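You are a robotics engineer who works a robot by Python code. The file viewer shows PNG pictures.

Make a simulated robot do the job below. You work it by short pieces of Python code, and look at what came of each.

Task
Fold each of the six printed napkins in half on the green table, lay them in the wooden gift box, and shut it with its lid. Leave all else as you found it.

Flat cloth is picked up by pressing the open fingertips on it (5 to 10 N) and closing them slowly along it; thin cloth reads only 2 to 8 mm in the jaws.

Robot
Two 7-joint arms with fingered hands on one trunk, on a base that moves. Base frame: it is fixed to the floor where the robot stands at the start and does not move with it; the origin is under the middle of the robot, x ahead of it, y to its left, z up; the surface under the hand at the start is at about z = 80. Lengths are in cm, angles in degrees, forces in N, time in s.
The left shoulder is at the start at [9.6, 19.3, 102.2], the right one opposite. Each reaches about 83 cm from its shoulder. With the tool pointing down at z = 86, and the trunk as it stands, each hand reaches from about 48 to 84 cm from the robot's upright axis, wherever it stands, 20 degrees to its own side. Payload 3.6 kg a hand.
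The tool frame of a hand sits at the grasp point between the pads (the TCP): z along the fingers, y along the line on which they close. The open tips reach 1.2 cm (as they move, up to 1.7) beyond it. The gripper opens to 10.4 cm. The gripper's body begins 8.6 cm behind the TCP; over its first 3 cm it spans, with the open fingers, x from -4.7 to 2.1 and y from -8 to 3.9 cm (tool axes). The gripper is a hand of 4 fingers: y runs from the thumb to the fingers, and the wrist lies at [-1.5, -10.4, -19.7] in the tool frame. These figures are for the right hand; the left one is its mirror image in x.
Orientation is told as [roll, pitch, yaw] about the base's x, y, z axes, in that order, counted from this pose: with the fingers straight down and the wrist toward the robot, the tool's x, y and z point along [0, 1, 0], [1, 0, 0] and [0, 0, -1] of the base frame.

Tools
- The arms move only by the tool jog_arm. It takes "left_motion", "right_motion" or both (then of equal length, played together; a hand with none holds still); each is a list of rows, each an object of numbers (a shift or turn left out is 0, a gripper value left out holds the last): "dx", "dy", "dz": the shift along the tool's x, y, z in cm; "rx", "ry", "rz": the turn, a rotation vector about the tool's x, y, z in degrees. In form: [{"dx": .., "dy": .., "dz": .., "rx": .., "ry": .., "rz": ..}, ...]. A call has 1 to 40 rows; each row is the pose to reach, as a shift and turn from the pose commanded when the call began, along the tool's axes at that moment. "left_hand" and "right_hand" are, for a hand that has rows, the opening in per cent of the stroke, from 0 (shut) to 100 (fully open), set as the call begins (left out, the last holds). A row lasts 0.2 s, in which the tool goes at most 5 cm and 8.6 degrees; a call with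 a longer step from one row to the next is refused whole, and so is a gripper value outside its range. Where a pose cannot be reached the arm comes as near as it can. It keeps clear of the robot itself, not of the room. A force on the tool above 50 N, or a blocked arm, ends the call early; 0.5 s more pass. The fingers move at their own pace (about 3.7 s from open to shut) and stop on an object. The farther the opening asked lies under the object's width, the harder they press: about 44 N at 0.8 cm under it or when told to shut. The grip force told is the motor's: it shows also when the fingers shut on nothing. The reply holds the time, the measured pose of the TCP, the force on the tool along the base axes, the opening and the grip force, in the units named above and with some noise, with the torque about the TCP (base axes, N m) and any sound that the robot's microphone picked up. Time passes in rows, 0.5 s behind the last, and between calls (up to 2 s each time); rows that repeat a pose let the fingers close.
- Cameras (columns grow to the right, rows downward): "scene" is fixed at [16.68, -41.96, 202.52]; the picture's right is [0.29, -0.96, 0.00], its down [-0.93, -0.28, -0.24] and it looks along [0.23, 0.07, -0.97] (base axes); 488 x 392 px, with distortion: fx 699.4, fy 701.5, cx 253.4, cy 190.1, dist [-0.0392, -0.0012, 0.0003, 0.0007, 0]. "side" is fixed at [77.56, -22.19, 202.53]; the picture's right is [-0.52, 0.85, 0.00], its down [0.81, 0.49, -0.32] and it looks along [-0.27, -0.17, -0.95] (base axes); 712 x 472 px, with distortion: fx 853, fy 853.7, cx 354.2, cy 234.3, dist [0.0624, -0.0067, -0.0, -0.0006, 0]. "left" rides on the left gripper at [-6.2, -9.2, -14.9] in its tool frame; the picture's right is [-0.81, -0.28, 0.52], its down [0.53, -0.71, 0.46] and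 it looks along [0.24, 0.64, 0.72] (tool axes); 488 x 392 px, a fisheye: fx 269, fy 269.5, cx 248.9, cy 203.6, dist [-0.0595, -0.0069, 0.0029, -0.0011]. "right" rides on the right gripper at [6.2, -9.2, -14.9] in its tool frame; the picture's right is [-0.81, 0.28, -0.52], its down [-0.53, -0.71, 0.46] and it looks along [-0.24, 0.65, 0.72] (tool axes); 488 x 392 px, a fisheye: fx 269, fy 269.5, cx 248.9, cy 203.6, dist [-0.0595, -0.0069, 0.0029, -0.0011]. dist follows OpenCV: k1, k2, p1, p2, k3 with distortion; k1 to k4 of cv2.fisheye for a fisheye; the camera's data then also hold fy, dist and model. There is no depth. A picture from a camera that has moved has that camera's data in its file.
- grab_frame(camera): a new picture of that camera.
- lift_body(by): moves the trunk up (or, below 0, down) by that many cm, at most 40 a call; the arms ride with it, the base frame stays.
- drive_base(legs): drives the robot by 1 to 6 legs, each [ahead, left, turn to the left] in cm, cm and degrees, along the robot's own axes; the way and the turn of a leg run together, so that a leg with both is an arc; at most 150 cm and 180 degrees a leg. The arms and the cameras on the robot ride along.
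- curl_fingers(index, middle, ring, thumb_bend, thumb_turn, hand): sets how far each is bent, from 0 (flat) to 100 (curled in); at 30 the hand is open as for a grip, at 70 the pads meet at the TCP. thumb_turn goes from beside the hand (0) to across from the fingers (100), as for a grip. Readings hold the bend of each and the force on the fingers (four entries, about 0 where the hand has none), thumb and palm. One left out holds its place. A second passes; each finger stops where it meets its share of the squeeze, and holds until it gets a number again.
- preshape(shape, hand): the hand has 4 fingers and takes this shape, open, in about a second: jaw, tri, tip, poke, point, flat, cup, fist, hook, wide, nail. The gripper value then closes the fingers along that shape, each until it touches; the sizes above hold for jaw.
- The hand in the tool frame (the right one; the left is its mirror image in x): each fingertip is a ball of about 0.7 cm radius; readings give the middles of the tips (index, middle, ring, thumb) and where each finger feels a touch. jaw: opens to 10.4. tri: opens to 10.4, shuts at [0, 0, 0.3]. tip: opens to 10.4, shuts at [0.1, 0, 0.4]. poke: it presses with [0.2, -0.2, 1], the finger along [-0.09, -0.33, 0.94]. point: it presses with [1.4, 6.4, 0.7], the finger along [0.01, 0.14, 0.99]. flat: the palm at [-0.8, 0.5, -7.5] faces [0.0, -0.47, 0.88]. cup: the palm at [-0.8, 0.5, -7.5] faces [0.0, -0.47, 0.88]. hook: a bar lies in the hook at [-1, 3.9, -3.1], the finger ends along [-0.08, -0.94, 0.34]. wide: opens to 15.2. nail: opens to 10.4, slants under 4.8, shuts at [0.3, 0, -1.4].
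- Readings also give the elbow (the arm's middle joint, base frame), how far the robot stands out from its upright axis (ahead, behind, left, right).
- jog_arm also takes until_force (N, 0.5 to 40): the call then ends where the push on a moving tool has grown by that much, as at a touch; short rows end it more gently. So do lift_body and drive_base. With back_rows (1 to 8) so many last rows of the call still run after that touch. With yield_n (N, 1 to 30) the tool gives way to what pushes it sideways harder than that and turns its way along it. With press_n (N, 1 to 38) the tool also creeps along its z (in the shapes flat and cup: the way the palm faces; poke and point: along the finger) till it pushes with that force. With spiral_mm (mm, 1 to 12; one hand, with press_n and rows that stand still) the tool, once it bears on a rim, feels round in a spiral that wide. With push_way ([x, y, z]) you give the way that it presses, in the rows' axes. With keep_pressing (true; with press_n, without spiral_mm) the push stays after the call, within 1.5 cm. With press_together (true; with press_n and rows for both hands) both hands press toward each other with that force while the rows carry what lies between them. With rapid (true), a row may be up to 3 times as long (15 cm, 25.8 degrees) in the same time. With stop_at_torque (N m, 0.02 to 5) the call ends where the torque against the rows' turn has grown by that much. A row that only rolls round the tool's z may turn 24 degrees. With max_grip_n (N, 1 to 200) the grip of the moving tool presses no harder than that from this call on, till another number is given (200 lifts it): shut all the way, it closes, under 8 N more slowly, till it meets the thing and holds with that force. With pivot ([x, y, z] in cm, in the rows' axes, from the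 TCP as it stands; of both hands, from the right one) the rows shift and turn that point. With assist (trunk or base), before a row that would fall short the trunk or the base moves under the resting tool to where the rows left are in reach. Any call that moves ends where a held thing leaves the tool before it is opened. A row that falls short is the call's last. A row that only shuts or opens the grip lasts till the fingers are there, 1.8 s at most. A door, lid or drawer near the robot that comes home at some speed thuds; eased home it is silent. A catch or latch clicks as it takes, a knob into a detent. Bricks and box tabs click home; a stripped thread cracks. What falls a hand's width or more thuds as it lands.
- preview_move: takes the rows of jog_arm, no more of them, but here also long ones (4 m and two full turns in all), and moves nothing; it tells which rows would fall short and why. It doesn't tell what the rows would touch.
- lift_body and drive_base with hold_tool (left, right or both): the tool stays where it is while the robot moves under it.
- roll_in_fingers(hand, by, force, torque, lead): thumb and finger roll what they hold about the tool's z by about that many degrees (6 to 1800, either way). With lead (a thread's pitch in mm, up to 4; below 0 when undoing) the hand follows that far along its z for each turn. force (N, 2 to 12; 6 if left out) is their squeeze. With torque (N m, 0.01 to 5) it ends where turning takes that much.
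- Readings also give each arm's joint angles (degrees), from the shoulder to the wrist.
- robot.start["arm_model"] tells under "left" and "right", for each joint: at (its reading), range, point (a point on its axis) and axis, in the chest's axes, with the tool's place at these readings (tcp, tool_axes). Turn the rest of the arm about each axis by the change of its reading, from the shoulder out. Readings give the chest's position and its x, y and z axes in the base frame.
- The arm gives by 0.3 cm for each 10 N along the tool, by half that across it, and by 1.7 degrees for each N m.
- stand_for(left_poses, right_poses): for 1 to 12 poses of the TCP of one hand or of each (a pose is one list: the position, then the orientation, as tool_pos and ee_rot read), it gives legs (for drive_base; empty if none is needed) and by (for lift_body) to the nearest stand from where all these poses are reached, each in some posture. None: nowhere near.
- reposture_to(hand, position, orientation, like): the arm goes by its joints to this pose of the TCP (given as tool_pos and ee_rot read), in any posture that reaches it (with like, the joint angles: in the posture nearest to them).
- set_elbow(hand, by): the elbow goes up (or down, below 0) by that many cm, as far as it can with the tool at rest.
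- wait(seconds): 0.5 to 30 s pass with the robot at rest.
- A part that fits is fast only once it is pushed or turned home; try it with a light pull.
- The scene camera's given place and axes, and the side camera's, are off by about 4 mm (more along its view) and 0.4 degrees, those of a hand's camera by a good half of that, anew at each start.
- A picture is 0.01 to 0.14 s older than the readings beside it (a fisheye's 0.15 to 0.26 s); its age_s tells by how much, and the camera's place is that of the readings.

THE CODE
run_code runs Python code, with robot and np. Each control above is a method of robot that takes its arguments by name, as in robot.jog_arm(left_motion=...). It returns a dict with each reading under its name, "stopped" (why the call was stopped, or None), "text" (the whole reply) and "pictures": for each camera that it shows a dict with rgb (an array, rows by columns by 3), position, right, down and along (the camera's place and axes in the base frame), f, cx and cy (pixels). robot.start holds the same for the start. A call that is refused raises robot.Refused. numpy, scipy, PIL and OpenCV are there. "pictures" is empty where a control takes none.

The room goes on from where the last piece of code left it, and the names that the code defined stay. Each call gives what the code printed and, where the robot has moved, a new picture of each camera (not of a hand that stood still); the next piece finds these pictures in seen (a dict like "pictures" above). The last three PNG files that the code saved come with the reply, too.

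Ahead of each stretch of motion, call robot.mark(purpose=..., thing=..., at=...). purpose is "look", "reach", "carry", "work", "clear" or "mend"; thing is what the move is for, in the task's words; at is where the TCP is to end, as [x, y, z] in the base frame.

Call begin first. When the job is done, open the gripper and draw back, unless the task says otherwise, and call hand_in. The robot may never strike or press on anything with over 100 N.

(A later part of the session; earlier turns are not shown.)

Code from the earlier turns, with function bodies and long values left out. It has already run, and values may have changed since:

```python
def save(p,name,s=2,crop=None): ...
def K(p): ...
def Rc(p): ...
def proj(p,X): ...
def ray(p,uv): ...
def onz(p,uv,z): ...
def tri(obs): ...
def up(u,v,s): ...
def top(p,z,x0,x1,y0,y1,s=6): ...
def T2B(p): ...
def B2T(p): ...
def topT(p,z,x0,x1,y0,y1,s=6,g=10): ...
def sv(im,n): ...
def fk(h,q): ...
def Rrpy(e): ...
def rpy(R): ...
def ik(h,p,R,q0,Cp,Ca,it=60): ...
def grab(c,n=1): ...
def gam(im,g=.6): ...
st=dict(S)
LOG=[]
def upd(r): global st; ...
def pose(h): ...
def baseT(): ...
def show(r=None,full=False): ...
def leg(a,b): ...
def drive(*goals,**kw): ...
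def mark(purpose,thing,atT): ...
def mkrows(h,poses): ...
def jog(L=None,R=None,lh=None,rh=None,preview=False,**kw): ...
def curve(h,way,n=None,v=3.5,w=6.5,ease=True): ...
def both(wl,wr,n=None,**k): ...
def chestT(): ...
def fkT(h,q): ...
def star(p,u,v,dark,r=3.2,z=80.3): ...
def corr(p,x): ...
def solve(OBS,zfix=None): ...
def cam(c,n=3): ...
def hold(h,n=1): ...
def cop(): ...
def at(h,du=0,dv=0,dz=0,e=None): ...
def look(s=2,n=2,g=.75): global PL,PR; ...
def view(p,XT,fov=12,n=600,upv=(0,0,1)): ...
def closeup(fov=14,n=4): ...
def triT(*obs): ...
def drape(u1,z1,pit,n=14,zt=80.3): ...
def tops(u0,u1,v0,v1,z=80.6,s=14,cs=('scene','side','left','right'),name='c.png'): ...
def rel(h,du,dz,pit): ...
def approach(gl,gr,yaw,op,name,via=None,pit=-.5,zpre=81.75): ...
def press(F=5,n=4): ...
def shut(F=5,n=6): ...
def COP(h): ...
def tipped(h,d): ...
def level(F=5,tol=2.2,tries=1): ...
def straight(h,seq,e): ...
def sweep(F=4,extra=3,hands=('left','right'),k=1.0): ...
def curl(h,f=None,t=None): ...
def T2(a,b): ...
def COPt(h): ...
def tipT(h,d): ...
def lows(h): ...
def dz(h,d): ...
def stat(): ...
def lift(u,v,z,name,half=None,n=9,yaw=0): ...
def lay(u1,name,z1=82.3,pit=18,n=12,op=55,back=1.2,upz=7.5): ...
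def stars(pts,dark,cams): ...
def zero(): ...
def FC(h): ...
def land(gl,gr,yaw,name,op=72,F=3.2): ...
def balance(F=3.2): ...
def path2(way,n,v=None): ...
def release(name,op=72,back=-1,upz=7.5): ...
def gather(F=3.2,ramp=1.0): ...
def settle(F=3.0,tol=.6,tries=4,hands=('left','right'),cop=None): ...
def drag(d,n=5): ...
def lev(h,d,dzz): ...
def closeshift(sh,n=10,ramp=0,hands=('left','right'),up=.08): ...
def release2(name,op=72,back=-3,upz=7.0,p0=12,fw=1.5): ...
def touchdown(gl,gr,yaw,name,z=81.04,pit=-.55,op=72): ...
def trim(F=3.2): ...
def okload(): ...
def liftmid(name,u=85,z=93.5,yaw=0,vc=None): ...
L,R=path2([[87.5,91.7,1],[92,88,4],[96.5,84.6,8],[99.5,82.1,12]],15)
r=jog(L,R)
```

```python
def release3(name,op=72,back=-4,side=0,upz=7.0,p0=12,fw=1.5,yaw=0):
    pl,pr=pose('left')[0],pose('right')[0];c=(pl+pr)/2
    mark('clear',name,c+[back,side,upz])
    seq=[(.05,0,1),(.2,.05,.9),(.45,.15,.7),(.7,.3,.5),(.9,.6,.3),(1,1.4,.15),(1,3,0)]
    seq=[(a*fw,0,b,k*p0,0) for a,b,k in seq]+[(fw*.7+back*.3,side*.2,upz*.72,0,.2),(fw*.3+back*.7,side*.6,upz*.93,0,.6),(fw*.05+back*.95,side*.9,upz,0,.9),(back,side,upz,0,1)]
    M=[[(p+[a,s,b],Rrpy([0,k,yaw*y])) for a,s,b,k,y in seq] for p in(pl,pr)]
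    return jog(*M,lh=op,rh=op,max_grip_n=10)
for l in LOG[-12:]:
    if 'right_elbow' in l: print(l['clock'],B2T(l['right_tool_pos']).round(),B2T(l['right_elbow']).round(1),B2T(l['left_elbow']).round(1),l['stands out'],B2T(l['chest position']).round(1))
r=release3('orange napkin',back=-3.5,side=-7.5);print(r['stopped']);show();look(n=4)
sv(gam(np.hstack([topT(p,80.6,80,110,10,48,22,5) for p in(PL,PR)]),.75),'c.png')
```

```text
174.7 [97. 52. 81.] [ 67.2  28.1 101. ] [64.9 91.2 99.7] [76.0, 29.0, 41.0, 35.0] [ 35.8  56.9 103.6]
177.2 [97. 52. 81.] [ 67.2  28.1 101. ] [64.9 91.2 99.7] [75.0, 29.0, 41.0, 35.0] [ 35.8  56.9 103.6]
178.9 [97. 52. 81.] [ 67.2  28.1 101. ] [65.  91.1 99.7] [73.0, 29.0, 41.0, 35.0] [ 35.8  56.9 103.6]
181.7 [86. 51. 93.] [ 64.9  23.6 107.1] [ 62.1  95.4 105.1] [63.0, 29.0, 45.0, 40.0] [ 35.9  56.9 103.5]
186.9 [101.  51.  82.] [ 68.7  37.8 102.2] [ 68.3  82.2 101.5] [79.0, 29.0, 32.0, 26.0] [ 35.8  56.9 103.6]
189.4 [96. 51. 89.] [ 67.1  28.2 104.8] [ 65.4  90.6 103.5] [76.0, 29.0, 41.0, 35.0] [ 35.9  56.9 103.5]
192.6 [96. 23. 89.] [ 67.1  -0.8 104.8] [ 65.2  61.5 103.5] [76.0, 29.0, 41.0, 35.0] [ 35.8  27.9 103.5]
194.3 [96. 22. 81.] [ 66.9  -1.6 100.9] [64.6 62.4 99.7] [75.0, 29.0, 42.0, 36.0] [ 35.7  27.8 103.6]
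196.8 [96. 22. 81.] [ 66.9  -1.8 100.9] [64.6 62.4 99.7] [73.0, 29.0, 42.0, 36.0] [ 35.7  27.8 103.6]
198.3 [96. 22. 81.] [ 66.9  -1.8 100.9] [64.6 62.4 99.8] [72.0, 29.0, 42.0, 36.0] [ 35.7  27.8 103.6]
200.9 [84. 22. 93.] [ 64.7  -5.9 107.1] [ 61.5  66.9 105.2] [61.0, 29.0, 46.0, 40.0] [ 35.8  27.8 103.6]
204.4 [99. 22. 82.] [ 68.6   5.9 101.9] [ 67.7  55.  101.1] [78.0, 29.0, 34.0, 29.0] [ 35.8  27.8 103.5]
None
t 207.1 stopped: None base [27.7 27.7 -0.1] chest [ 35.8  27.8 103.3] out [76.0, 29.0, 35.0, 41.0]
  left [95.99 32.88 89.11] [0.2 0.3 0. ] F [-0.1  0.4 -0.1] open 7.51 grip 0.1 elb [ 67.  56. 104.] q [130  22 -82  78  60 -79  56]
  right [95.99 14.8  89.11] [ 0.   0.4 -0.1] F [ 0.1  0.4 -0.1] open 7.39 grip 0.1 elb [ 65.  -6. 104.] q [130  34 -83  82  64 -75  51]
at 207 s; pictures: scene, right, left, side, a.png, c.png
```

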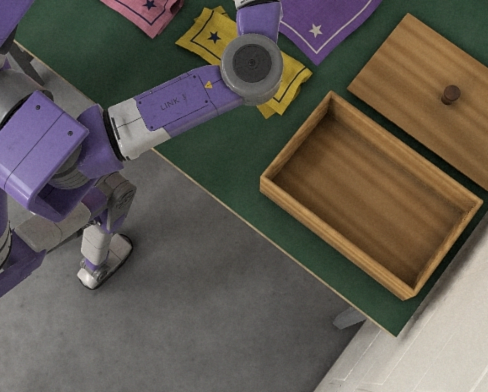

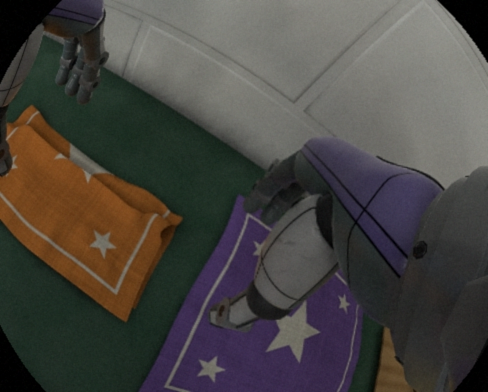

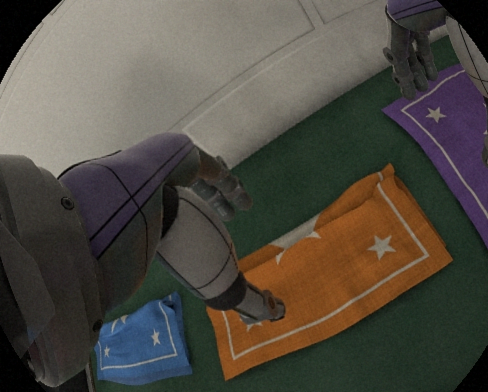

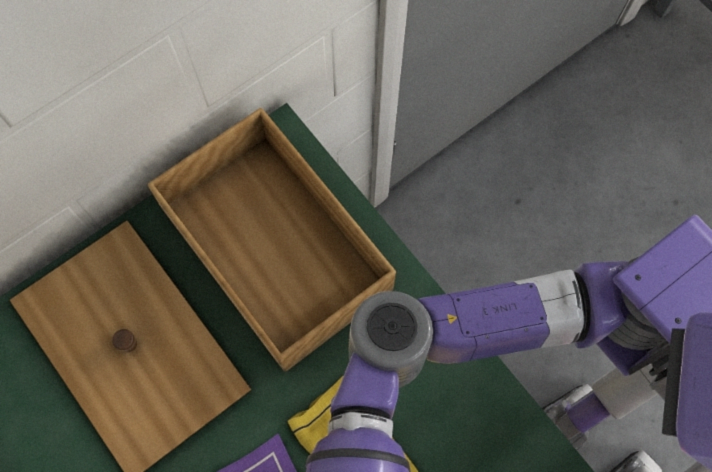

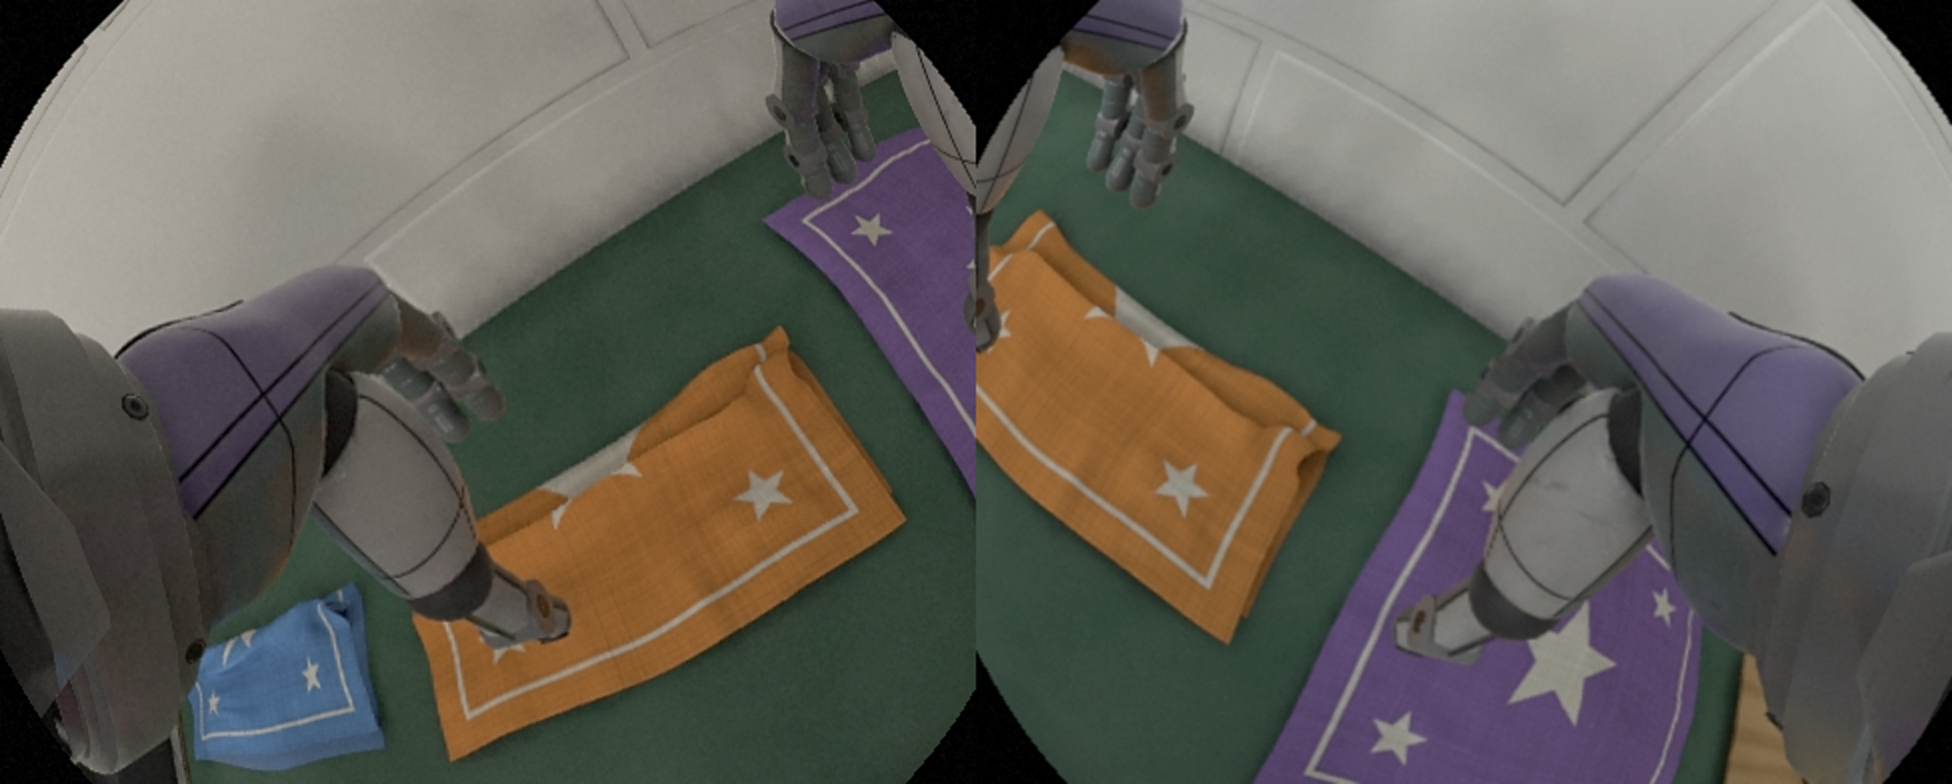

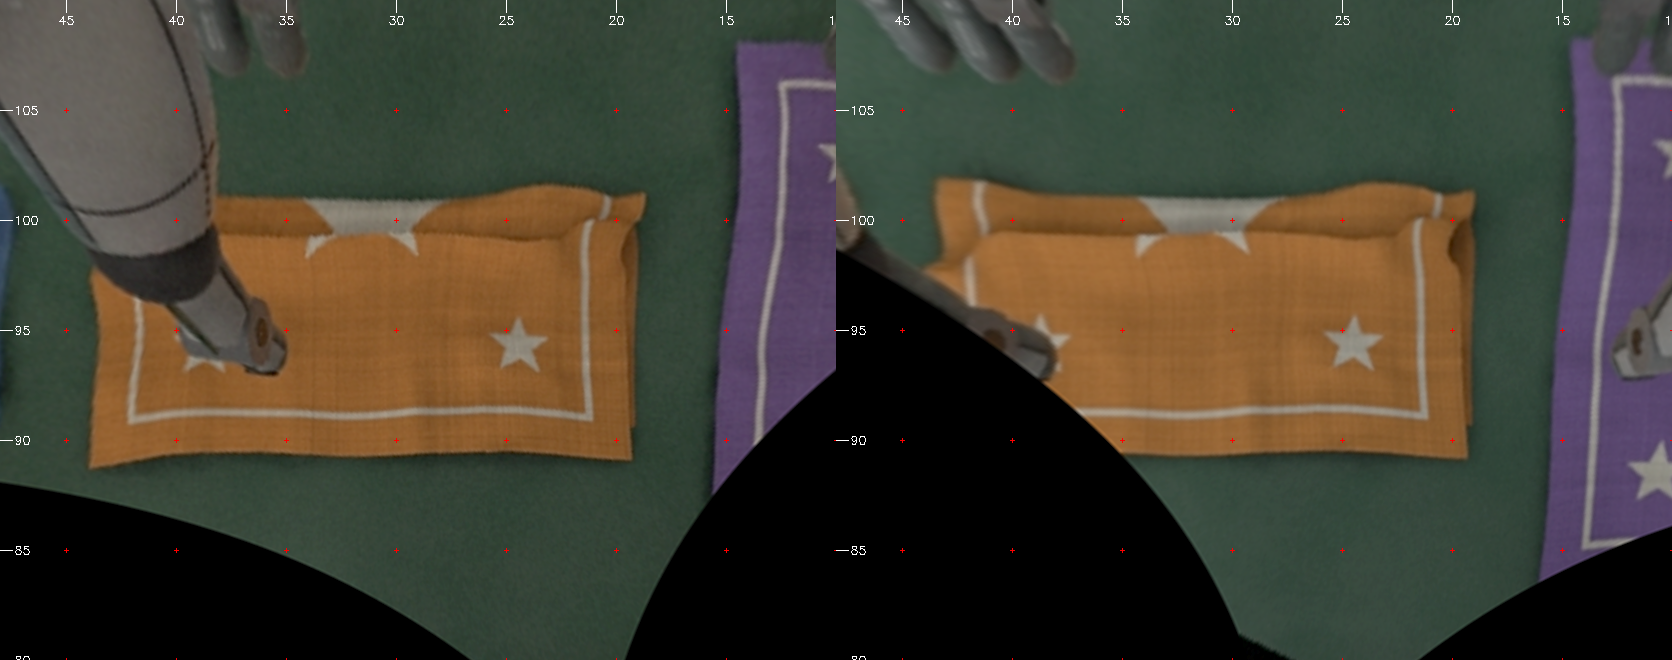

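```python
for nm,a,b in [('line crease R',(759,346),(1312,421)),('line pleat R',(756,368),(1287,430)),('star L low',(556,530),(1084,319)),('star R low',(641,473),(1152,365)),('corner R',(780,327),(1340,439)),('white L',(542,489),(1115,288)),('white R',(637,430),(1197,347))]:
    print(nm,T2(a,b))
mark('reach','purple napkin',[96,2.7,89])
r=drive([28.0,6.6,0]);print(r['stopped'],baseT().round(1));show()
look(n=4)
print(stars([(102.6,9.4),(101.9,-5.2),(88.3,10.6),(87.4,-4.0)],False,[PL,PR]))
sv(gam(np.hstack([topT(p,80.4,78,112,-17,21,22,5) for p in(PL,PR)]),.75),'c.png')
```

```text
line crease R (array([100.3,  20.7,  81.8]), [array([-0.6, -0.8]), array([-0.5,  0.9])])
line pleat R (array([99.3, 21.5, 81.7]), [array([0. , 0.1]), array([ 0. , -0.1])])
star L low (array([97.9, 33.9, 81.2]), [array([-0.2, -0.3]), array([-0.2,  0.3])])
star R low (array([98.1, 28.9, 81.6]), [array([-0.2, -0.3]), array([-0.2,  0.3])])
corner R (array([100.6,  19.1,  81.5]), [array([-0., -0.]), array([-0.,  0.])])
white L (array([100.4,  33.8,  81.3]), [array([-0.5, -0.7]), array([-0.4,  0.7])])
white R (array([101.4,  28.2,  79.7]), [array([-0.4, -0.6]), array([-0.3,  0.6])])
None [27.9  6.4  0.2]
t 209.7 stopped: None base [27.9  6.4  0.2] chest [ 36.1   6.7 103.3] out [76.0, 29.0, 36.0, 41.0]
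  left [96.24 11.83 89.09] [0.2 0.3 0.1] F [0.4 0.5 0.1] open 7.51 grip 0.2 elb [ 68.  35. 104.] q [130  22 -82  78  60 -79  56]
  right [96.26 -6.28 89.09] [-0.1  0.4 -0. ] F [0.  0.2 0. ] open 7.39 grip 0.0 elb [ 65. -27. 104.] q [130  34 -83  82  64 -75  51]
[array([103.  ,   9.43]), array([102.14,  -5.21]), array([88.41, 10.66]), array([87.57, -3.95])]
at 210 s; pictures: scene, right, left, side, a.png, c.png
```

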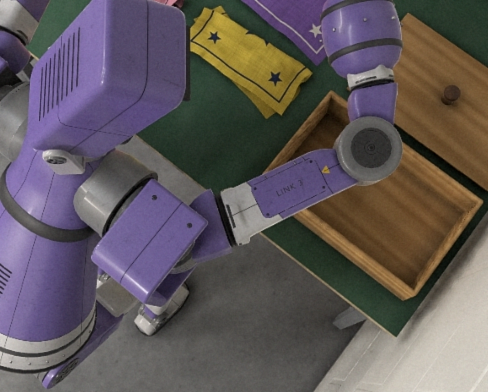

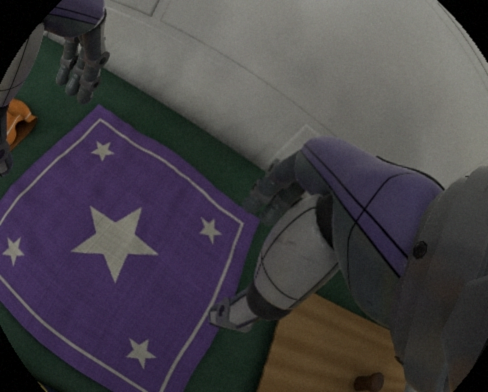

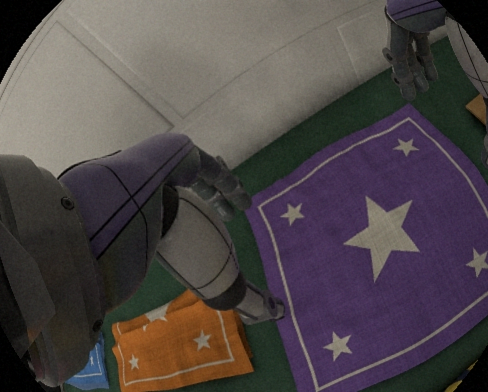

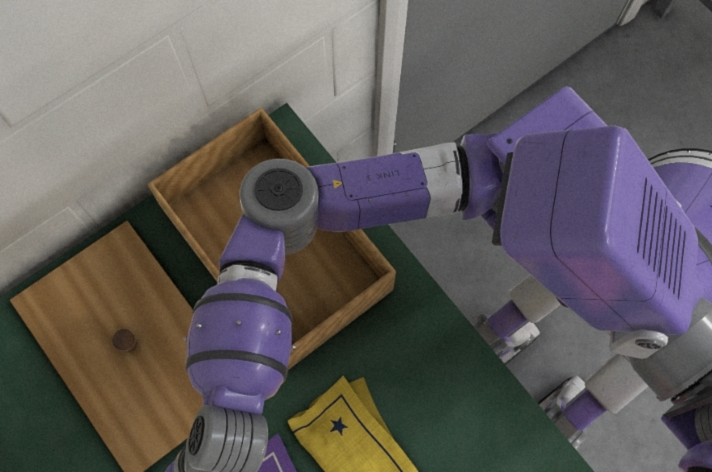

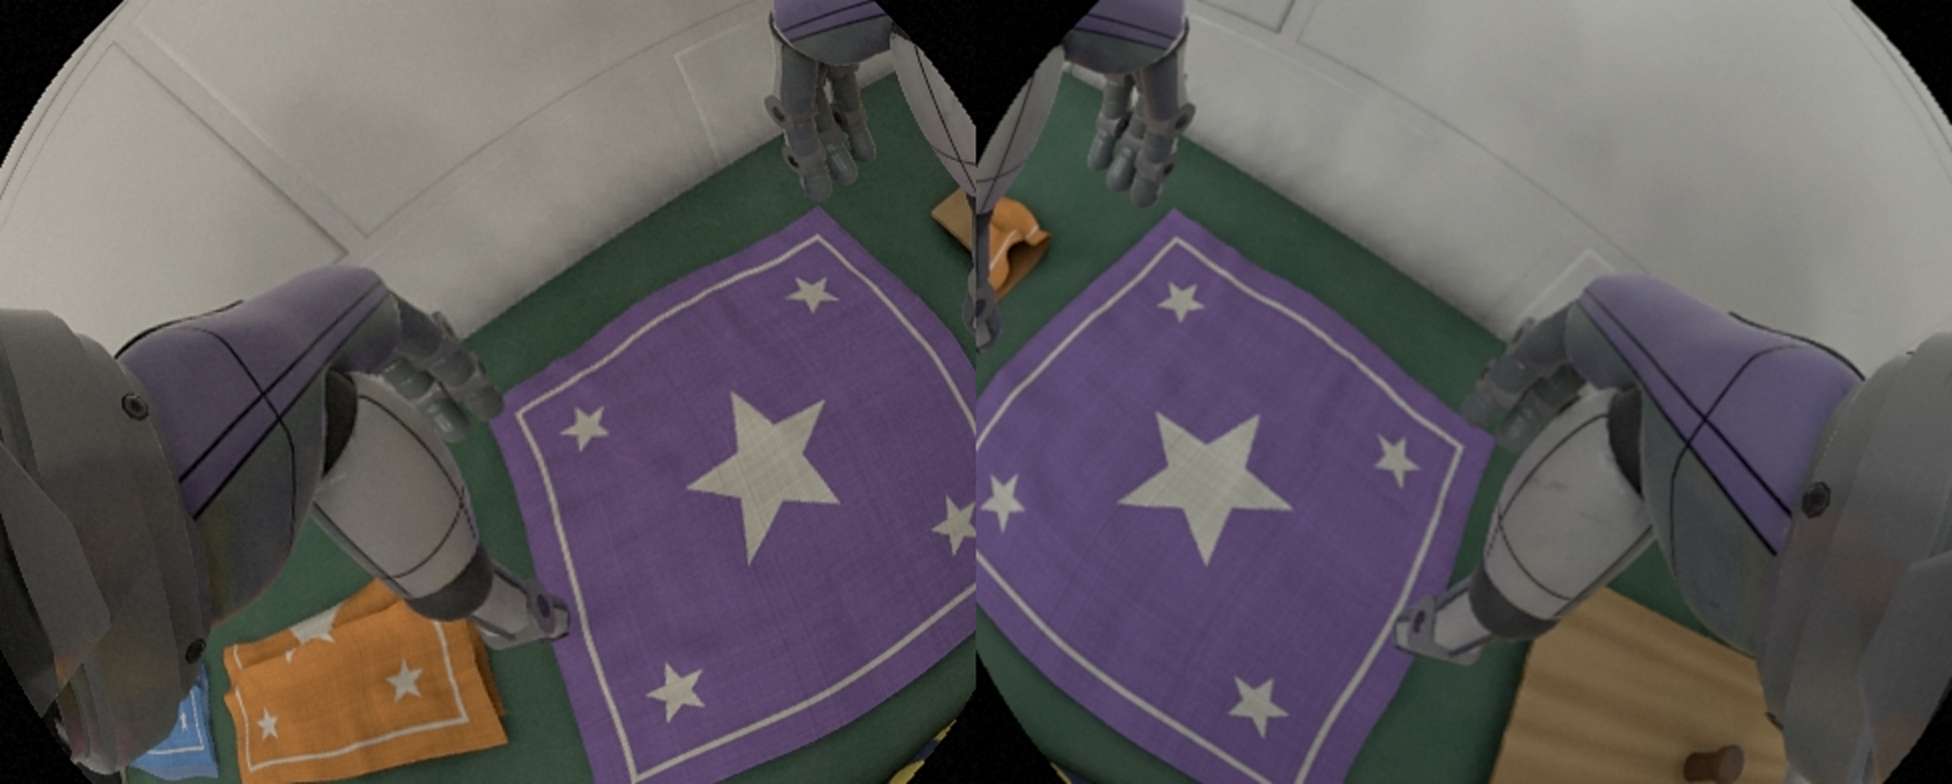

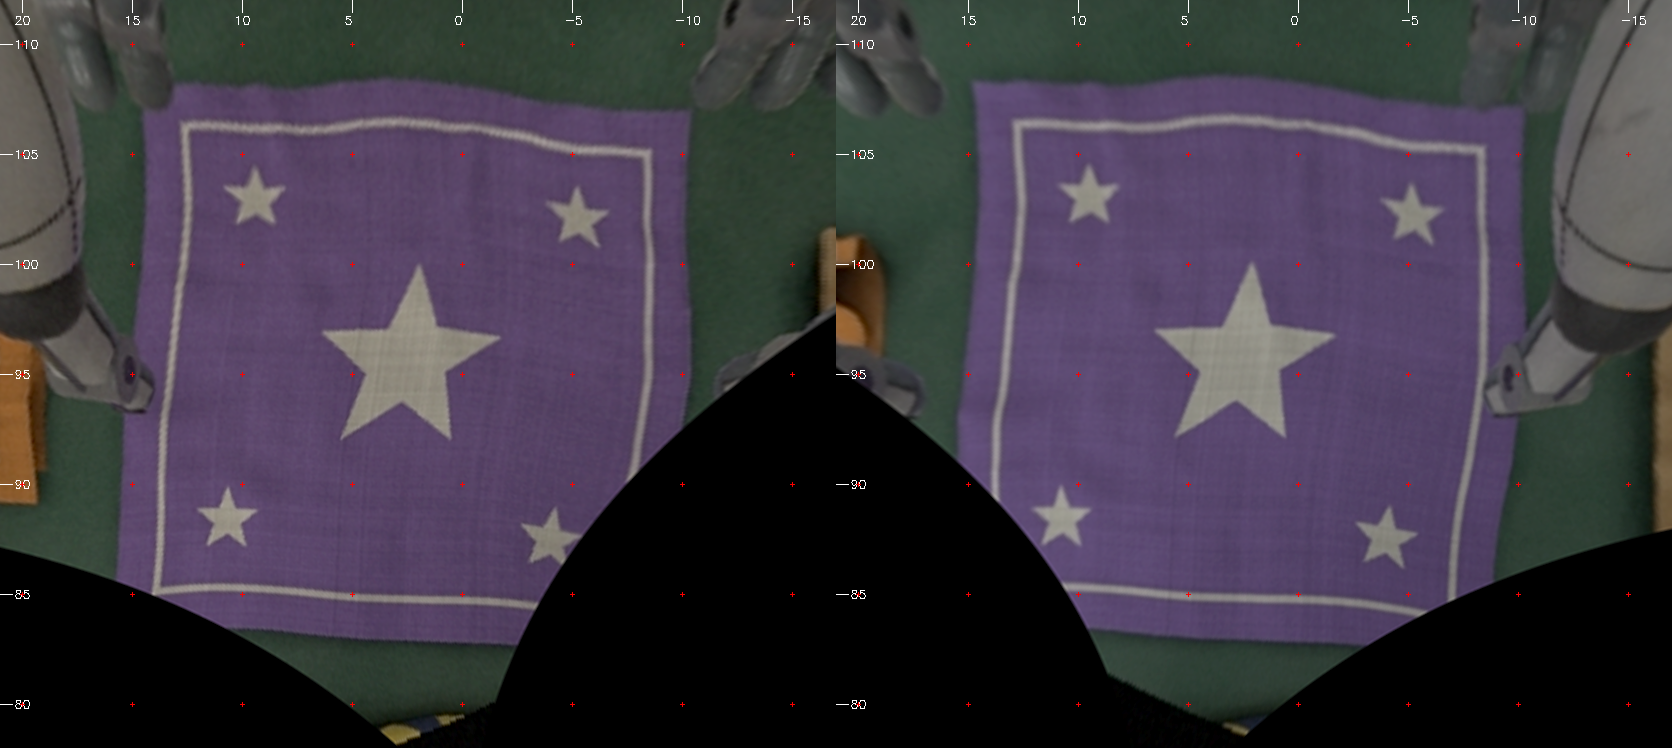

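```python
touchdown((96.15,11.7),(95.05,-6.65),-4,'purple napkin',pit=-.6)
mark('work','purple napkin',[95.6,2.5,81.2])
if not okload(): trim()
if okload():
    gather(3.2,0);closeup(16)
```

```text
None [(array([96.14, 11.66, 81.19]), array([-0. , -0.6, -3.9]), (2.7, 2.2)), (array([95.03, -6.73, 81.17]), array([ 0. , -0.6, -4. ]), (1.6, -0.6))]
trim [(array([96.13, 11.65, 81.22]), np.float64(-0.7), (2.9, 6.7)), (array([95.03, -6.73, 81.16]), np.float64(-0.6), (3.6, -0.4))]
None [[[-0.62, 1.44, 0.39], [1.04, 1.88, 0.47], [2.72, 0.91, -0.07], [-0.01, -2.57, 0.27]], [[0.64, 0.9, 0.32], [-1.14, 1.97, 0.39], [-2.83, 0.95, 0.03], [0.01, -2.79, 0.48]]] [(4.4, -2.6), (3.4, -3.8)]
None [[[-0.59, 0.8, 0.21], [1.04, 0.04, 0.44], [2.7, 0.3, 0.04], [-0.18, -0.78, 0.1]], [[0.62, -0.25, 0.2], [-1.13, 0.04, 0.25], [-2.81, -0.03, 0.0], [-0.11, -1.06, 0.07]]] [(0.64, 9.3), (0.12, 9.9)]
at 216 s; pictures: scene, right, left, side, a.png, b.png
```

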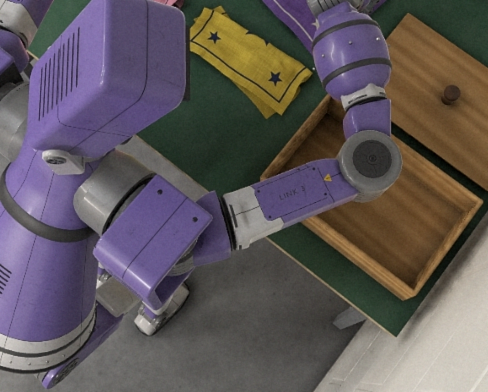

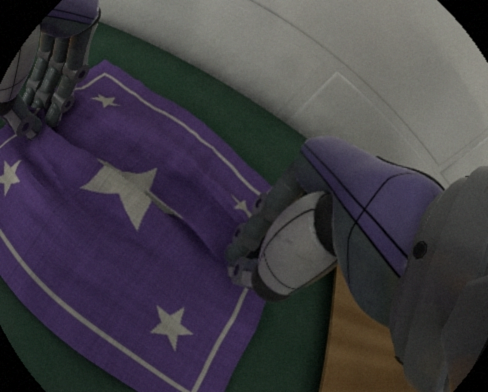

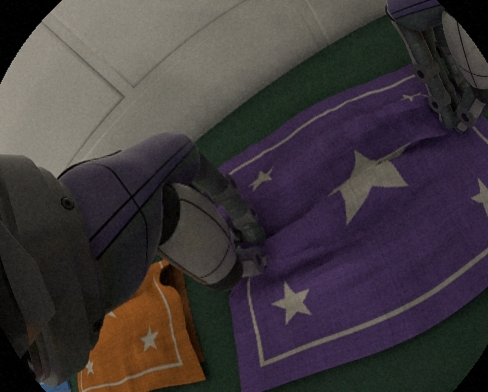

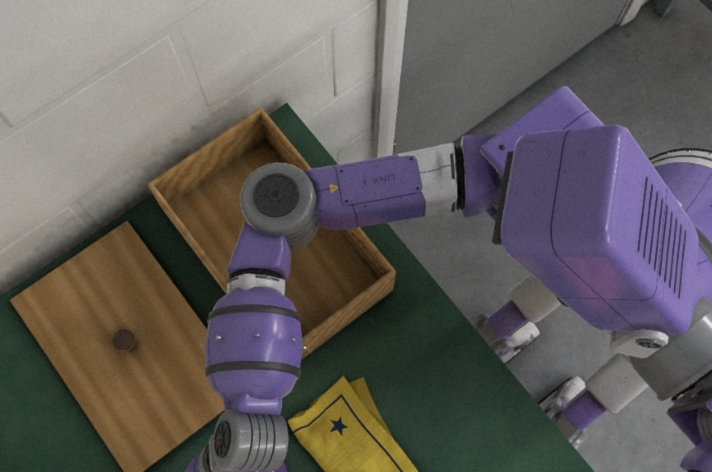

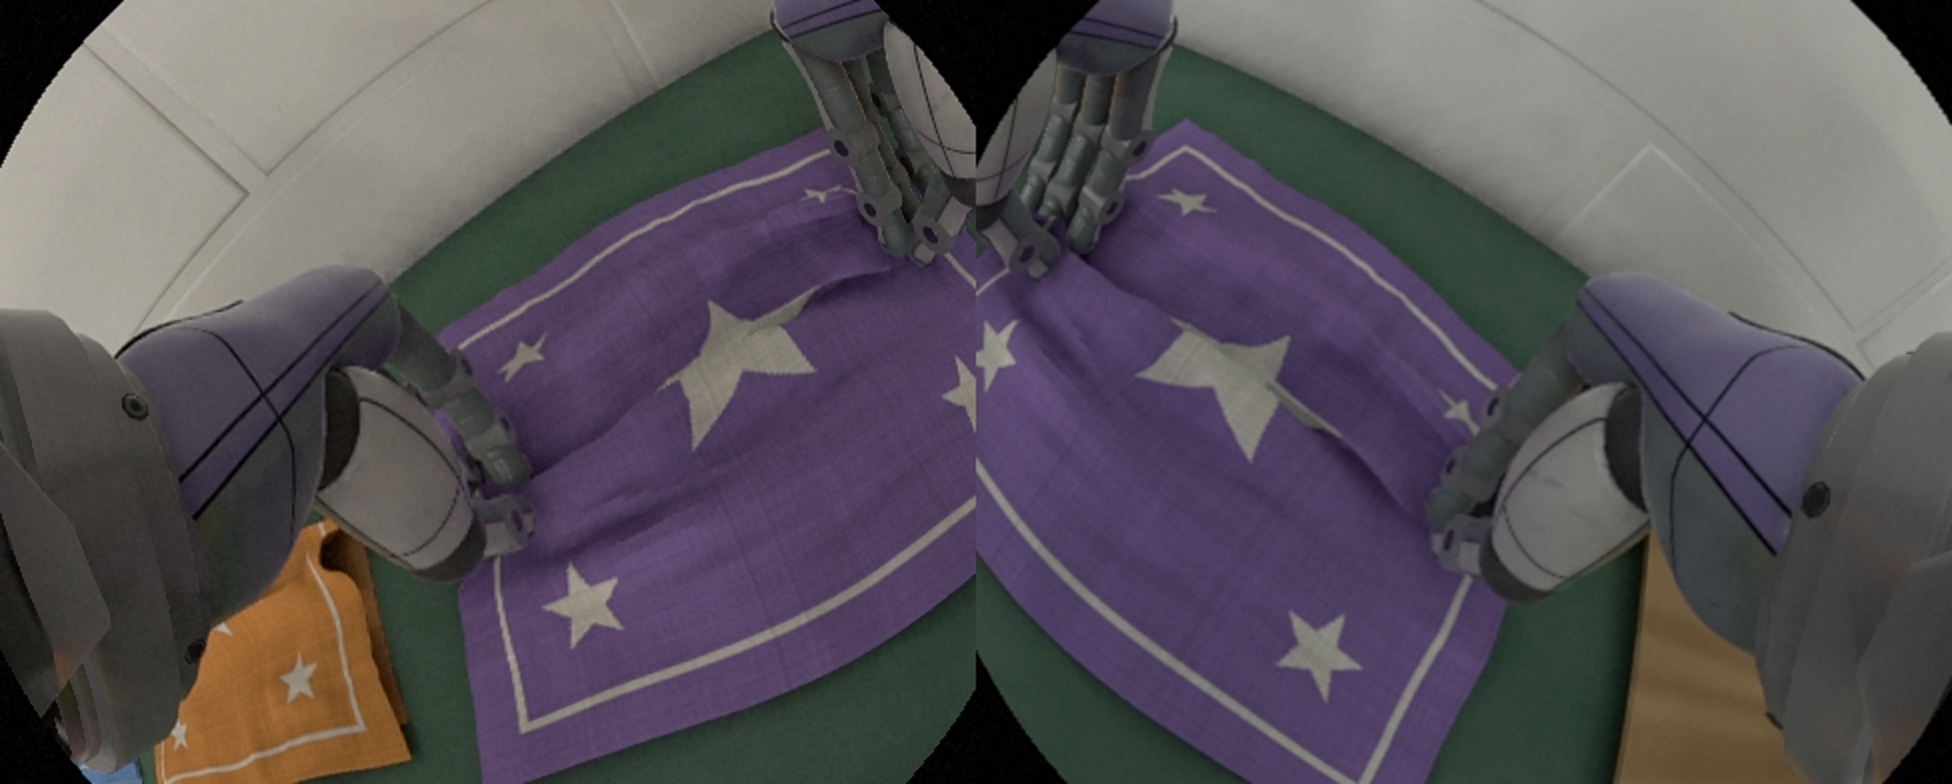

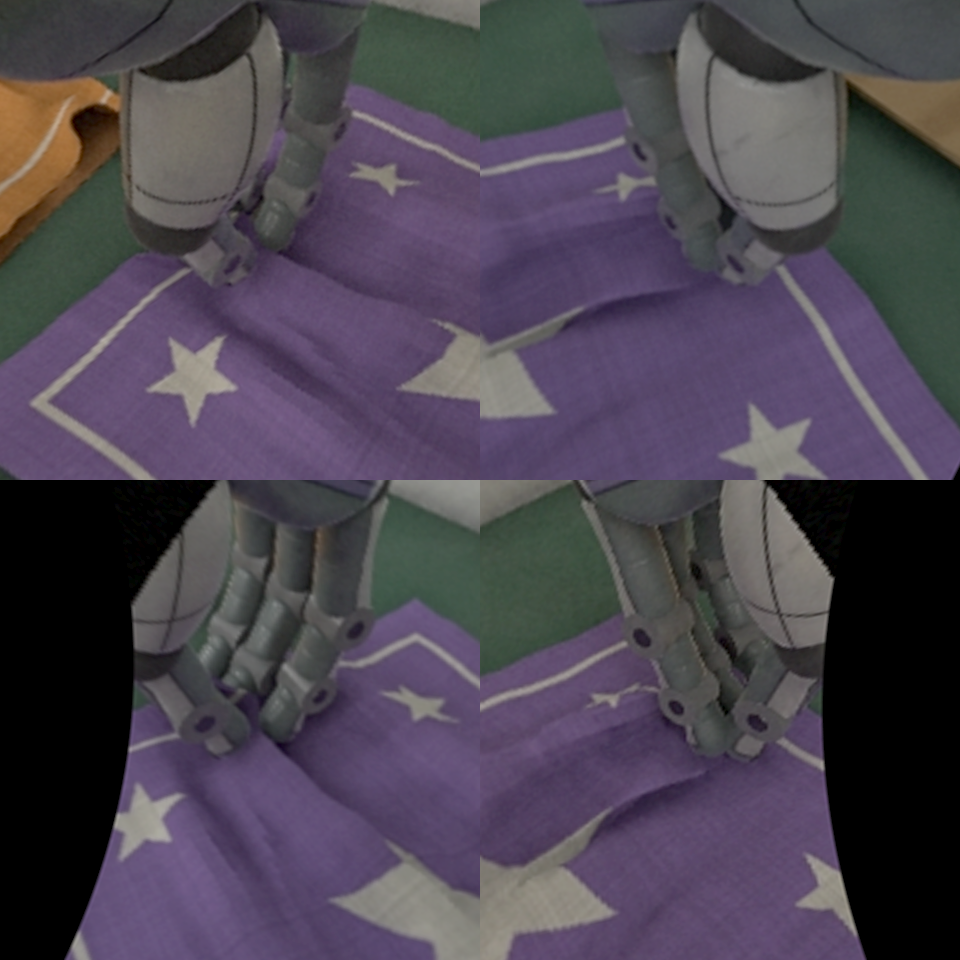

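```python
look(n=6);stat()
print(st['left_touch'],st['right_touch'])
sv(gam(np.hstack([topT(p,80.5,80,111,-14,19,26,5) for p in(PL,PR)]),.6),'c.png')
pl,pr=pose('left')[0],pose('right')[0]
sv(gam(np.vstack([np.hstack([view(PL,pl,9,600),view(PR,pr,9,600)]),np.hstack([view(PR,pl,9,600),view(PL,pr,9,600)])]),.5),'b.png')
for l in LOG[-4:]:
    print(l['clock'],[ (B2T(l[h+'_tool_pos']).round(2).tolist(),l[h+'_ee_rot'],B2T(l[h+'_contact_force']).round(1).tolist()) for h in('left','right')])
```

```text
left [96.12 11.65 81.25] [ 0.1 -1.  -4. ] F [ 0.5 -0.   1.1] cop 0.4 lows [80.35 80.11 80.52 80.44] ff [0.0, 0.0, 0.0, 0.0, 0.0, 0.1]
   right [95.04 -6.73 81.23] [ 0.  -0.5 -4. ] F [0.  0.2 1.1] cop -0.1 lows [80.33 80.28 80.53 80.45] ff [0.0, 0.0, 0.1, 0.0, 0.0, 0.1]
[None, None, None, [-0.28, -2.97, 1.26]] [[0.97, 3.92, 1.13], None, None, None]
211.2 [([96.14, 11.66, 81.19], [0.0, -0.6, -24.9], [0.1, -0.1, 2.8]), ([95.03, -6.73, 81.17], [0.0, -0.6, -25.0], [0.1, 0.4, 1.6])]
211.9 [([96.13, 11.65, 81.22], [0.0, -0.7, -24.9], [-0.0, 0.4, 3.0]), ([95.03, -6.73, 81.16], [0.0, -0.6, -25.0], [0.2, 0.2, 3.6])]
214.4 [([96.01, 11.61, 81.31], [0.0, -0.8, -25.0], [-2.6, 0.9, 4.5]), ([94.89, -6.72, 81.27], [0.1, -0.3, -25.0], [-2.3, 0.6, 3.4])]
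216.1 [([96.12, 11.65, 81.25], [0.1, -1.0, -25.0], [0.5, -0.0, 1.1]), ([95.04, -6.73, 81.23], [0.0, -0.5, -25.0], [0.0, 0.2, 1.1])]
at 216 s; pictures: a.png, c.png, b.png
```

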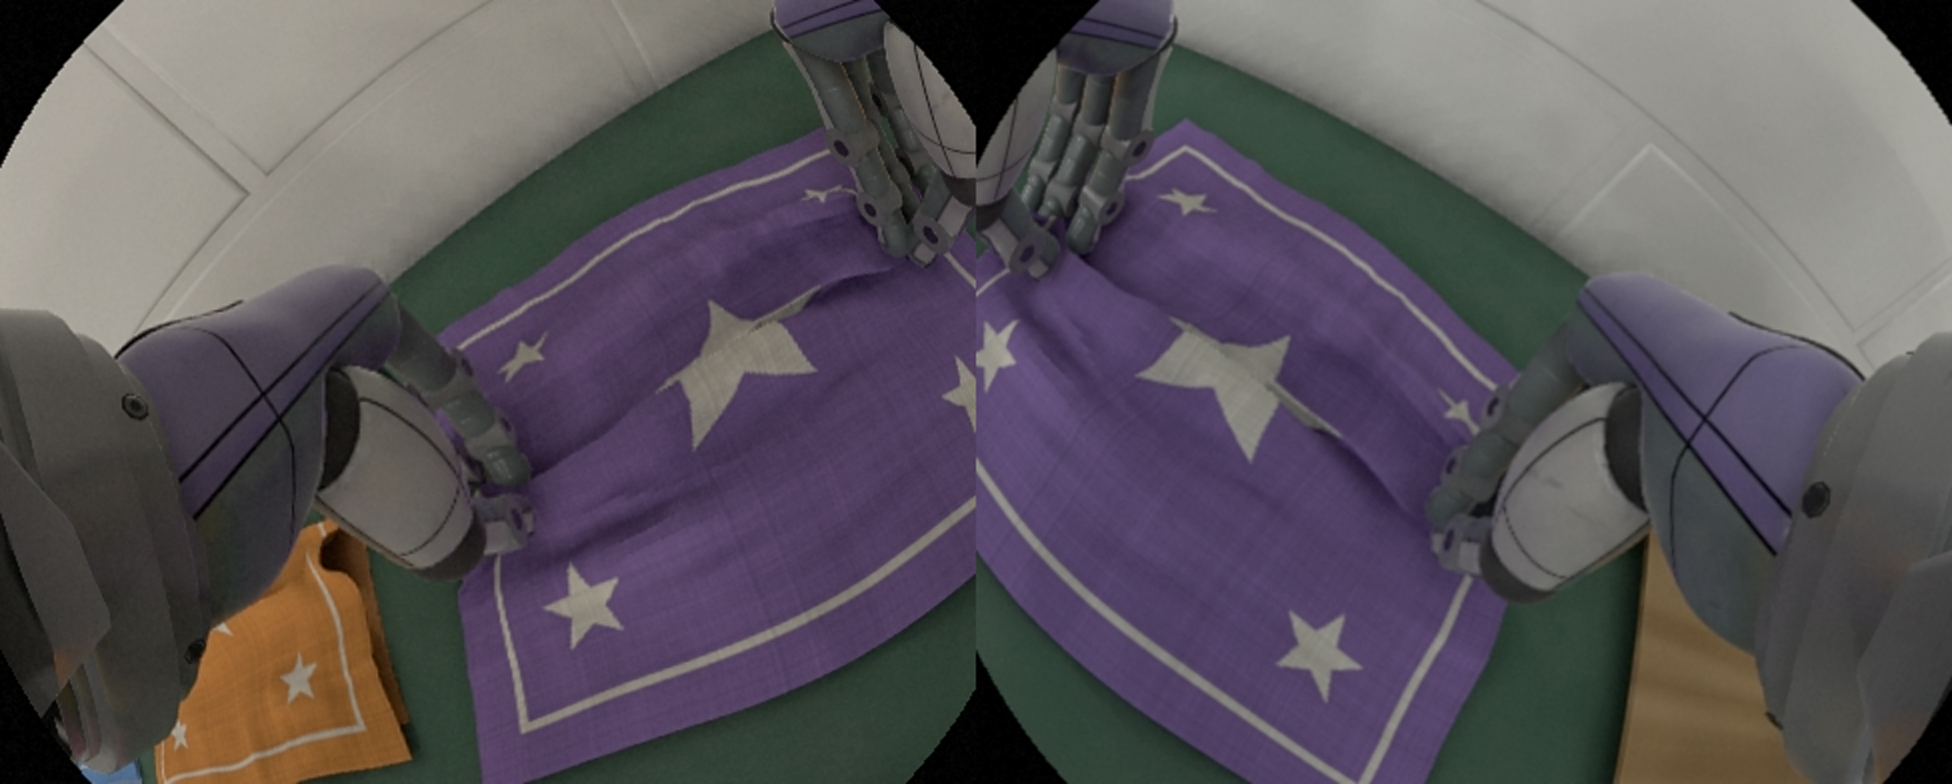

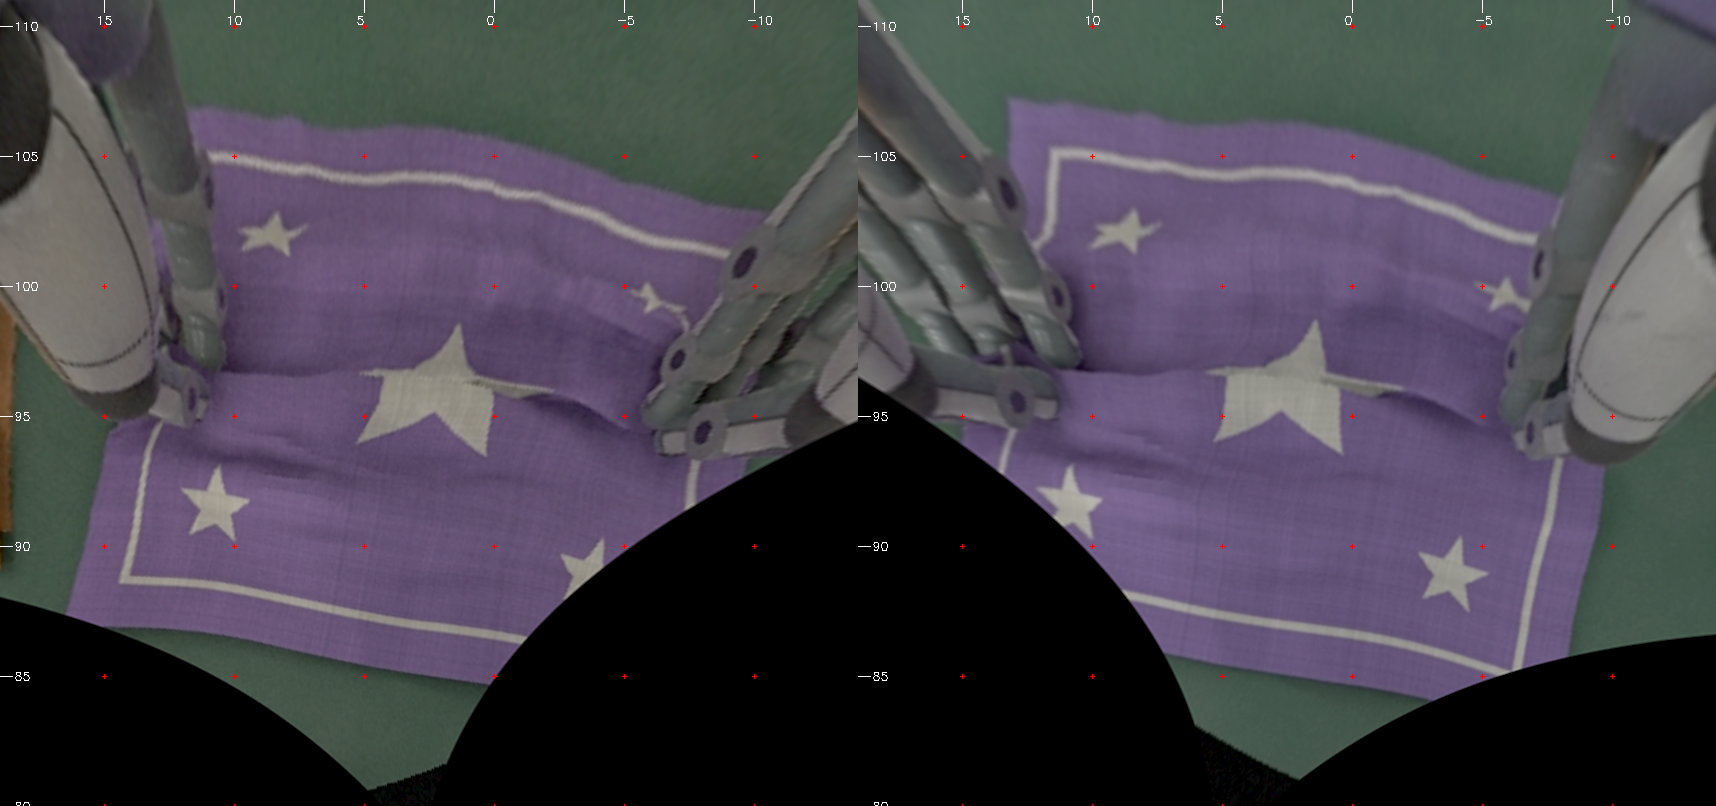

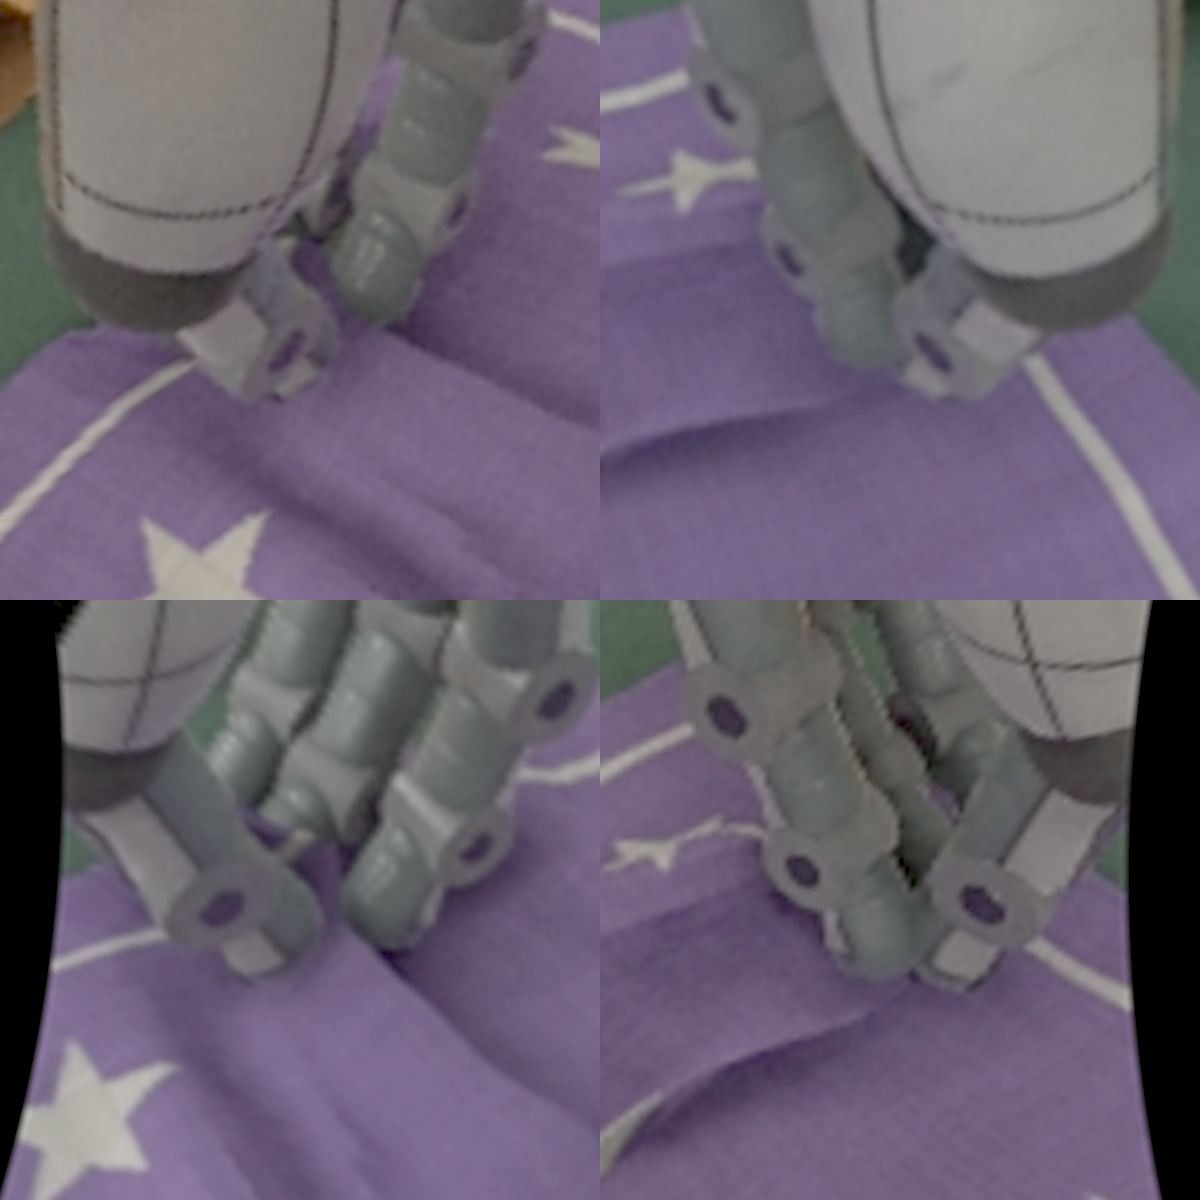

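```python
mark('mend','purple napkin',[95.0,-6.7,81.3])
r=jog([dz('left',d) for d in(.6,1.6,2.2)],[lev('right',a,b) for a,b in((1.5,-.02),(3,-.04),(3,-.06))])
print(r['stopped'],FC('right'))
r=jog(None,hold('right',12),rh=76,press_n=2.5,max_grip_n=10)
print(r['stopped'],FC('right'),st['right_fingertips'],st['left_fingertips']);stat()
closeup(16)
sv(gam(np.hstack([topT(p,80.5,80,111,-14,19,26,5) for p in(PL,PR)]),.6),'c.png')
```

```text
None (2.6, 0.8)
None (3.1, 4.9) [[0.58, 4.57, 0.4], [-1.1, 4.4, 0.44], [-2.89, 4.72, -0.01], [0.01, -4.76, 0.33]] [[-0.59, 0.68, 0.43], [1.09, -0.04, 0.49], [2.68, -0.04, 0.1], [-0.2, -0.84, 0.2]]
   left [96.11 11.65 83.39] [ 0.1 -1.  -4. ] F [-0.2 -0.4 -0.2] cop 2.1 lows [82.27 82.2  82.59 82.48] ff [0.0, 0.0, 0.0, 0.1, 0.1, 0.0]
   right [95.04 -6.69 81.39] [ 0.1  2.1 -4. ] F [-1.2  0.5  3.1] cop 5.0 lows [80.12 80.09 80.52 80.53] ff [0.1, 0.1, 0.0, 0.1, 0.1, 0.0]
at 221 s; pictures: scene, right, left, side, a.png, b.png, c.png
```

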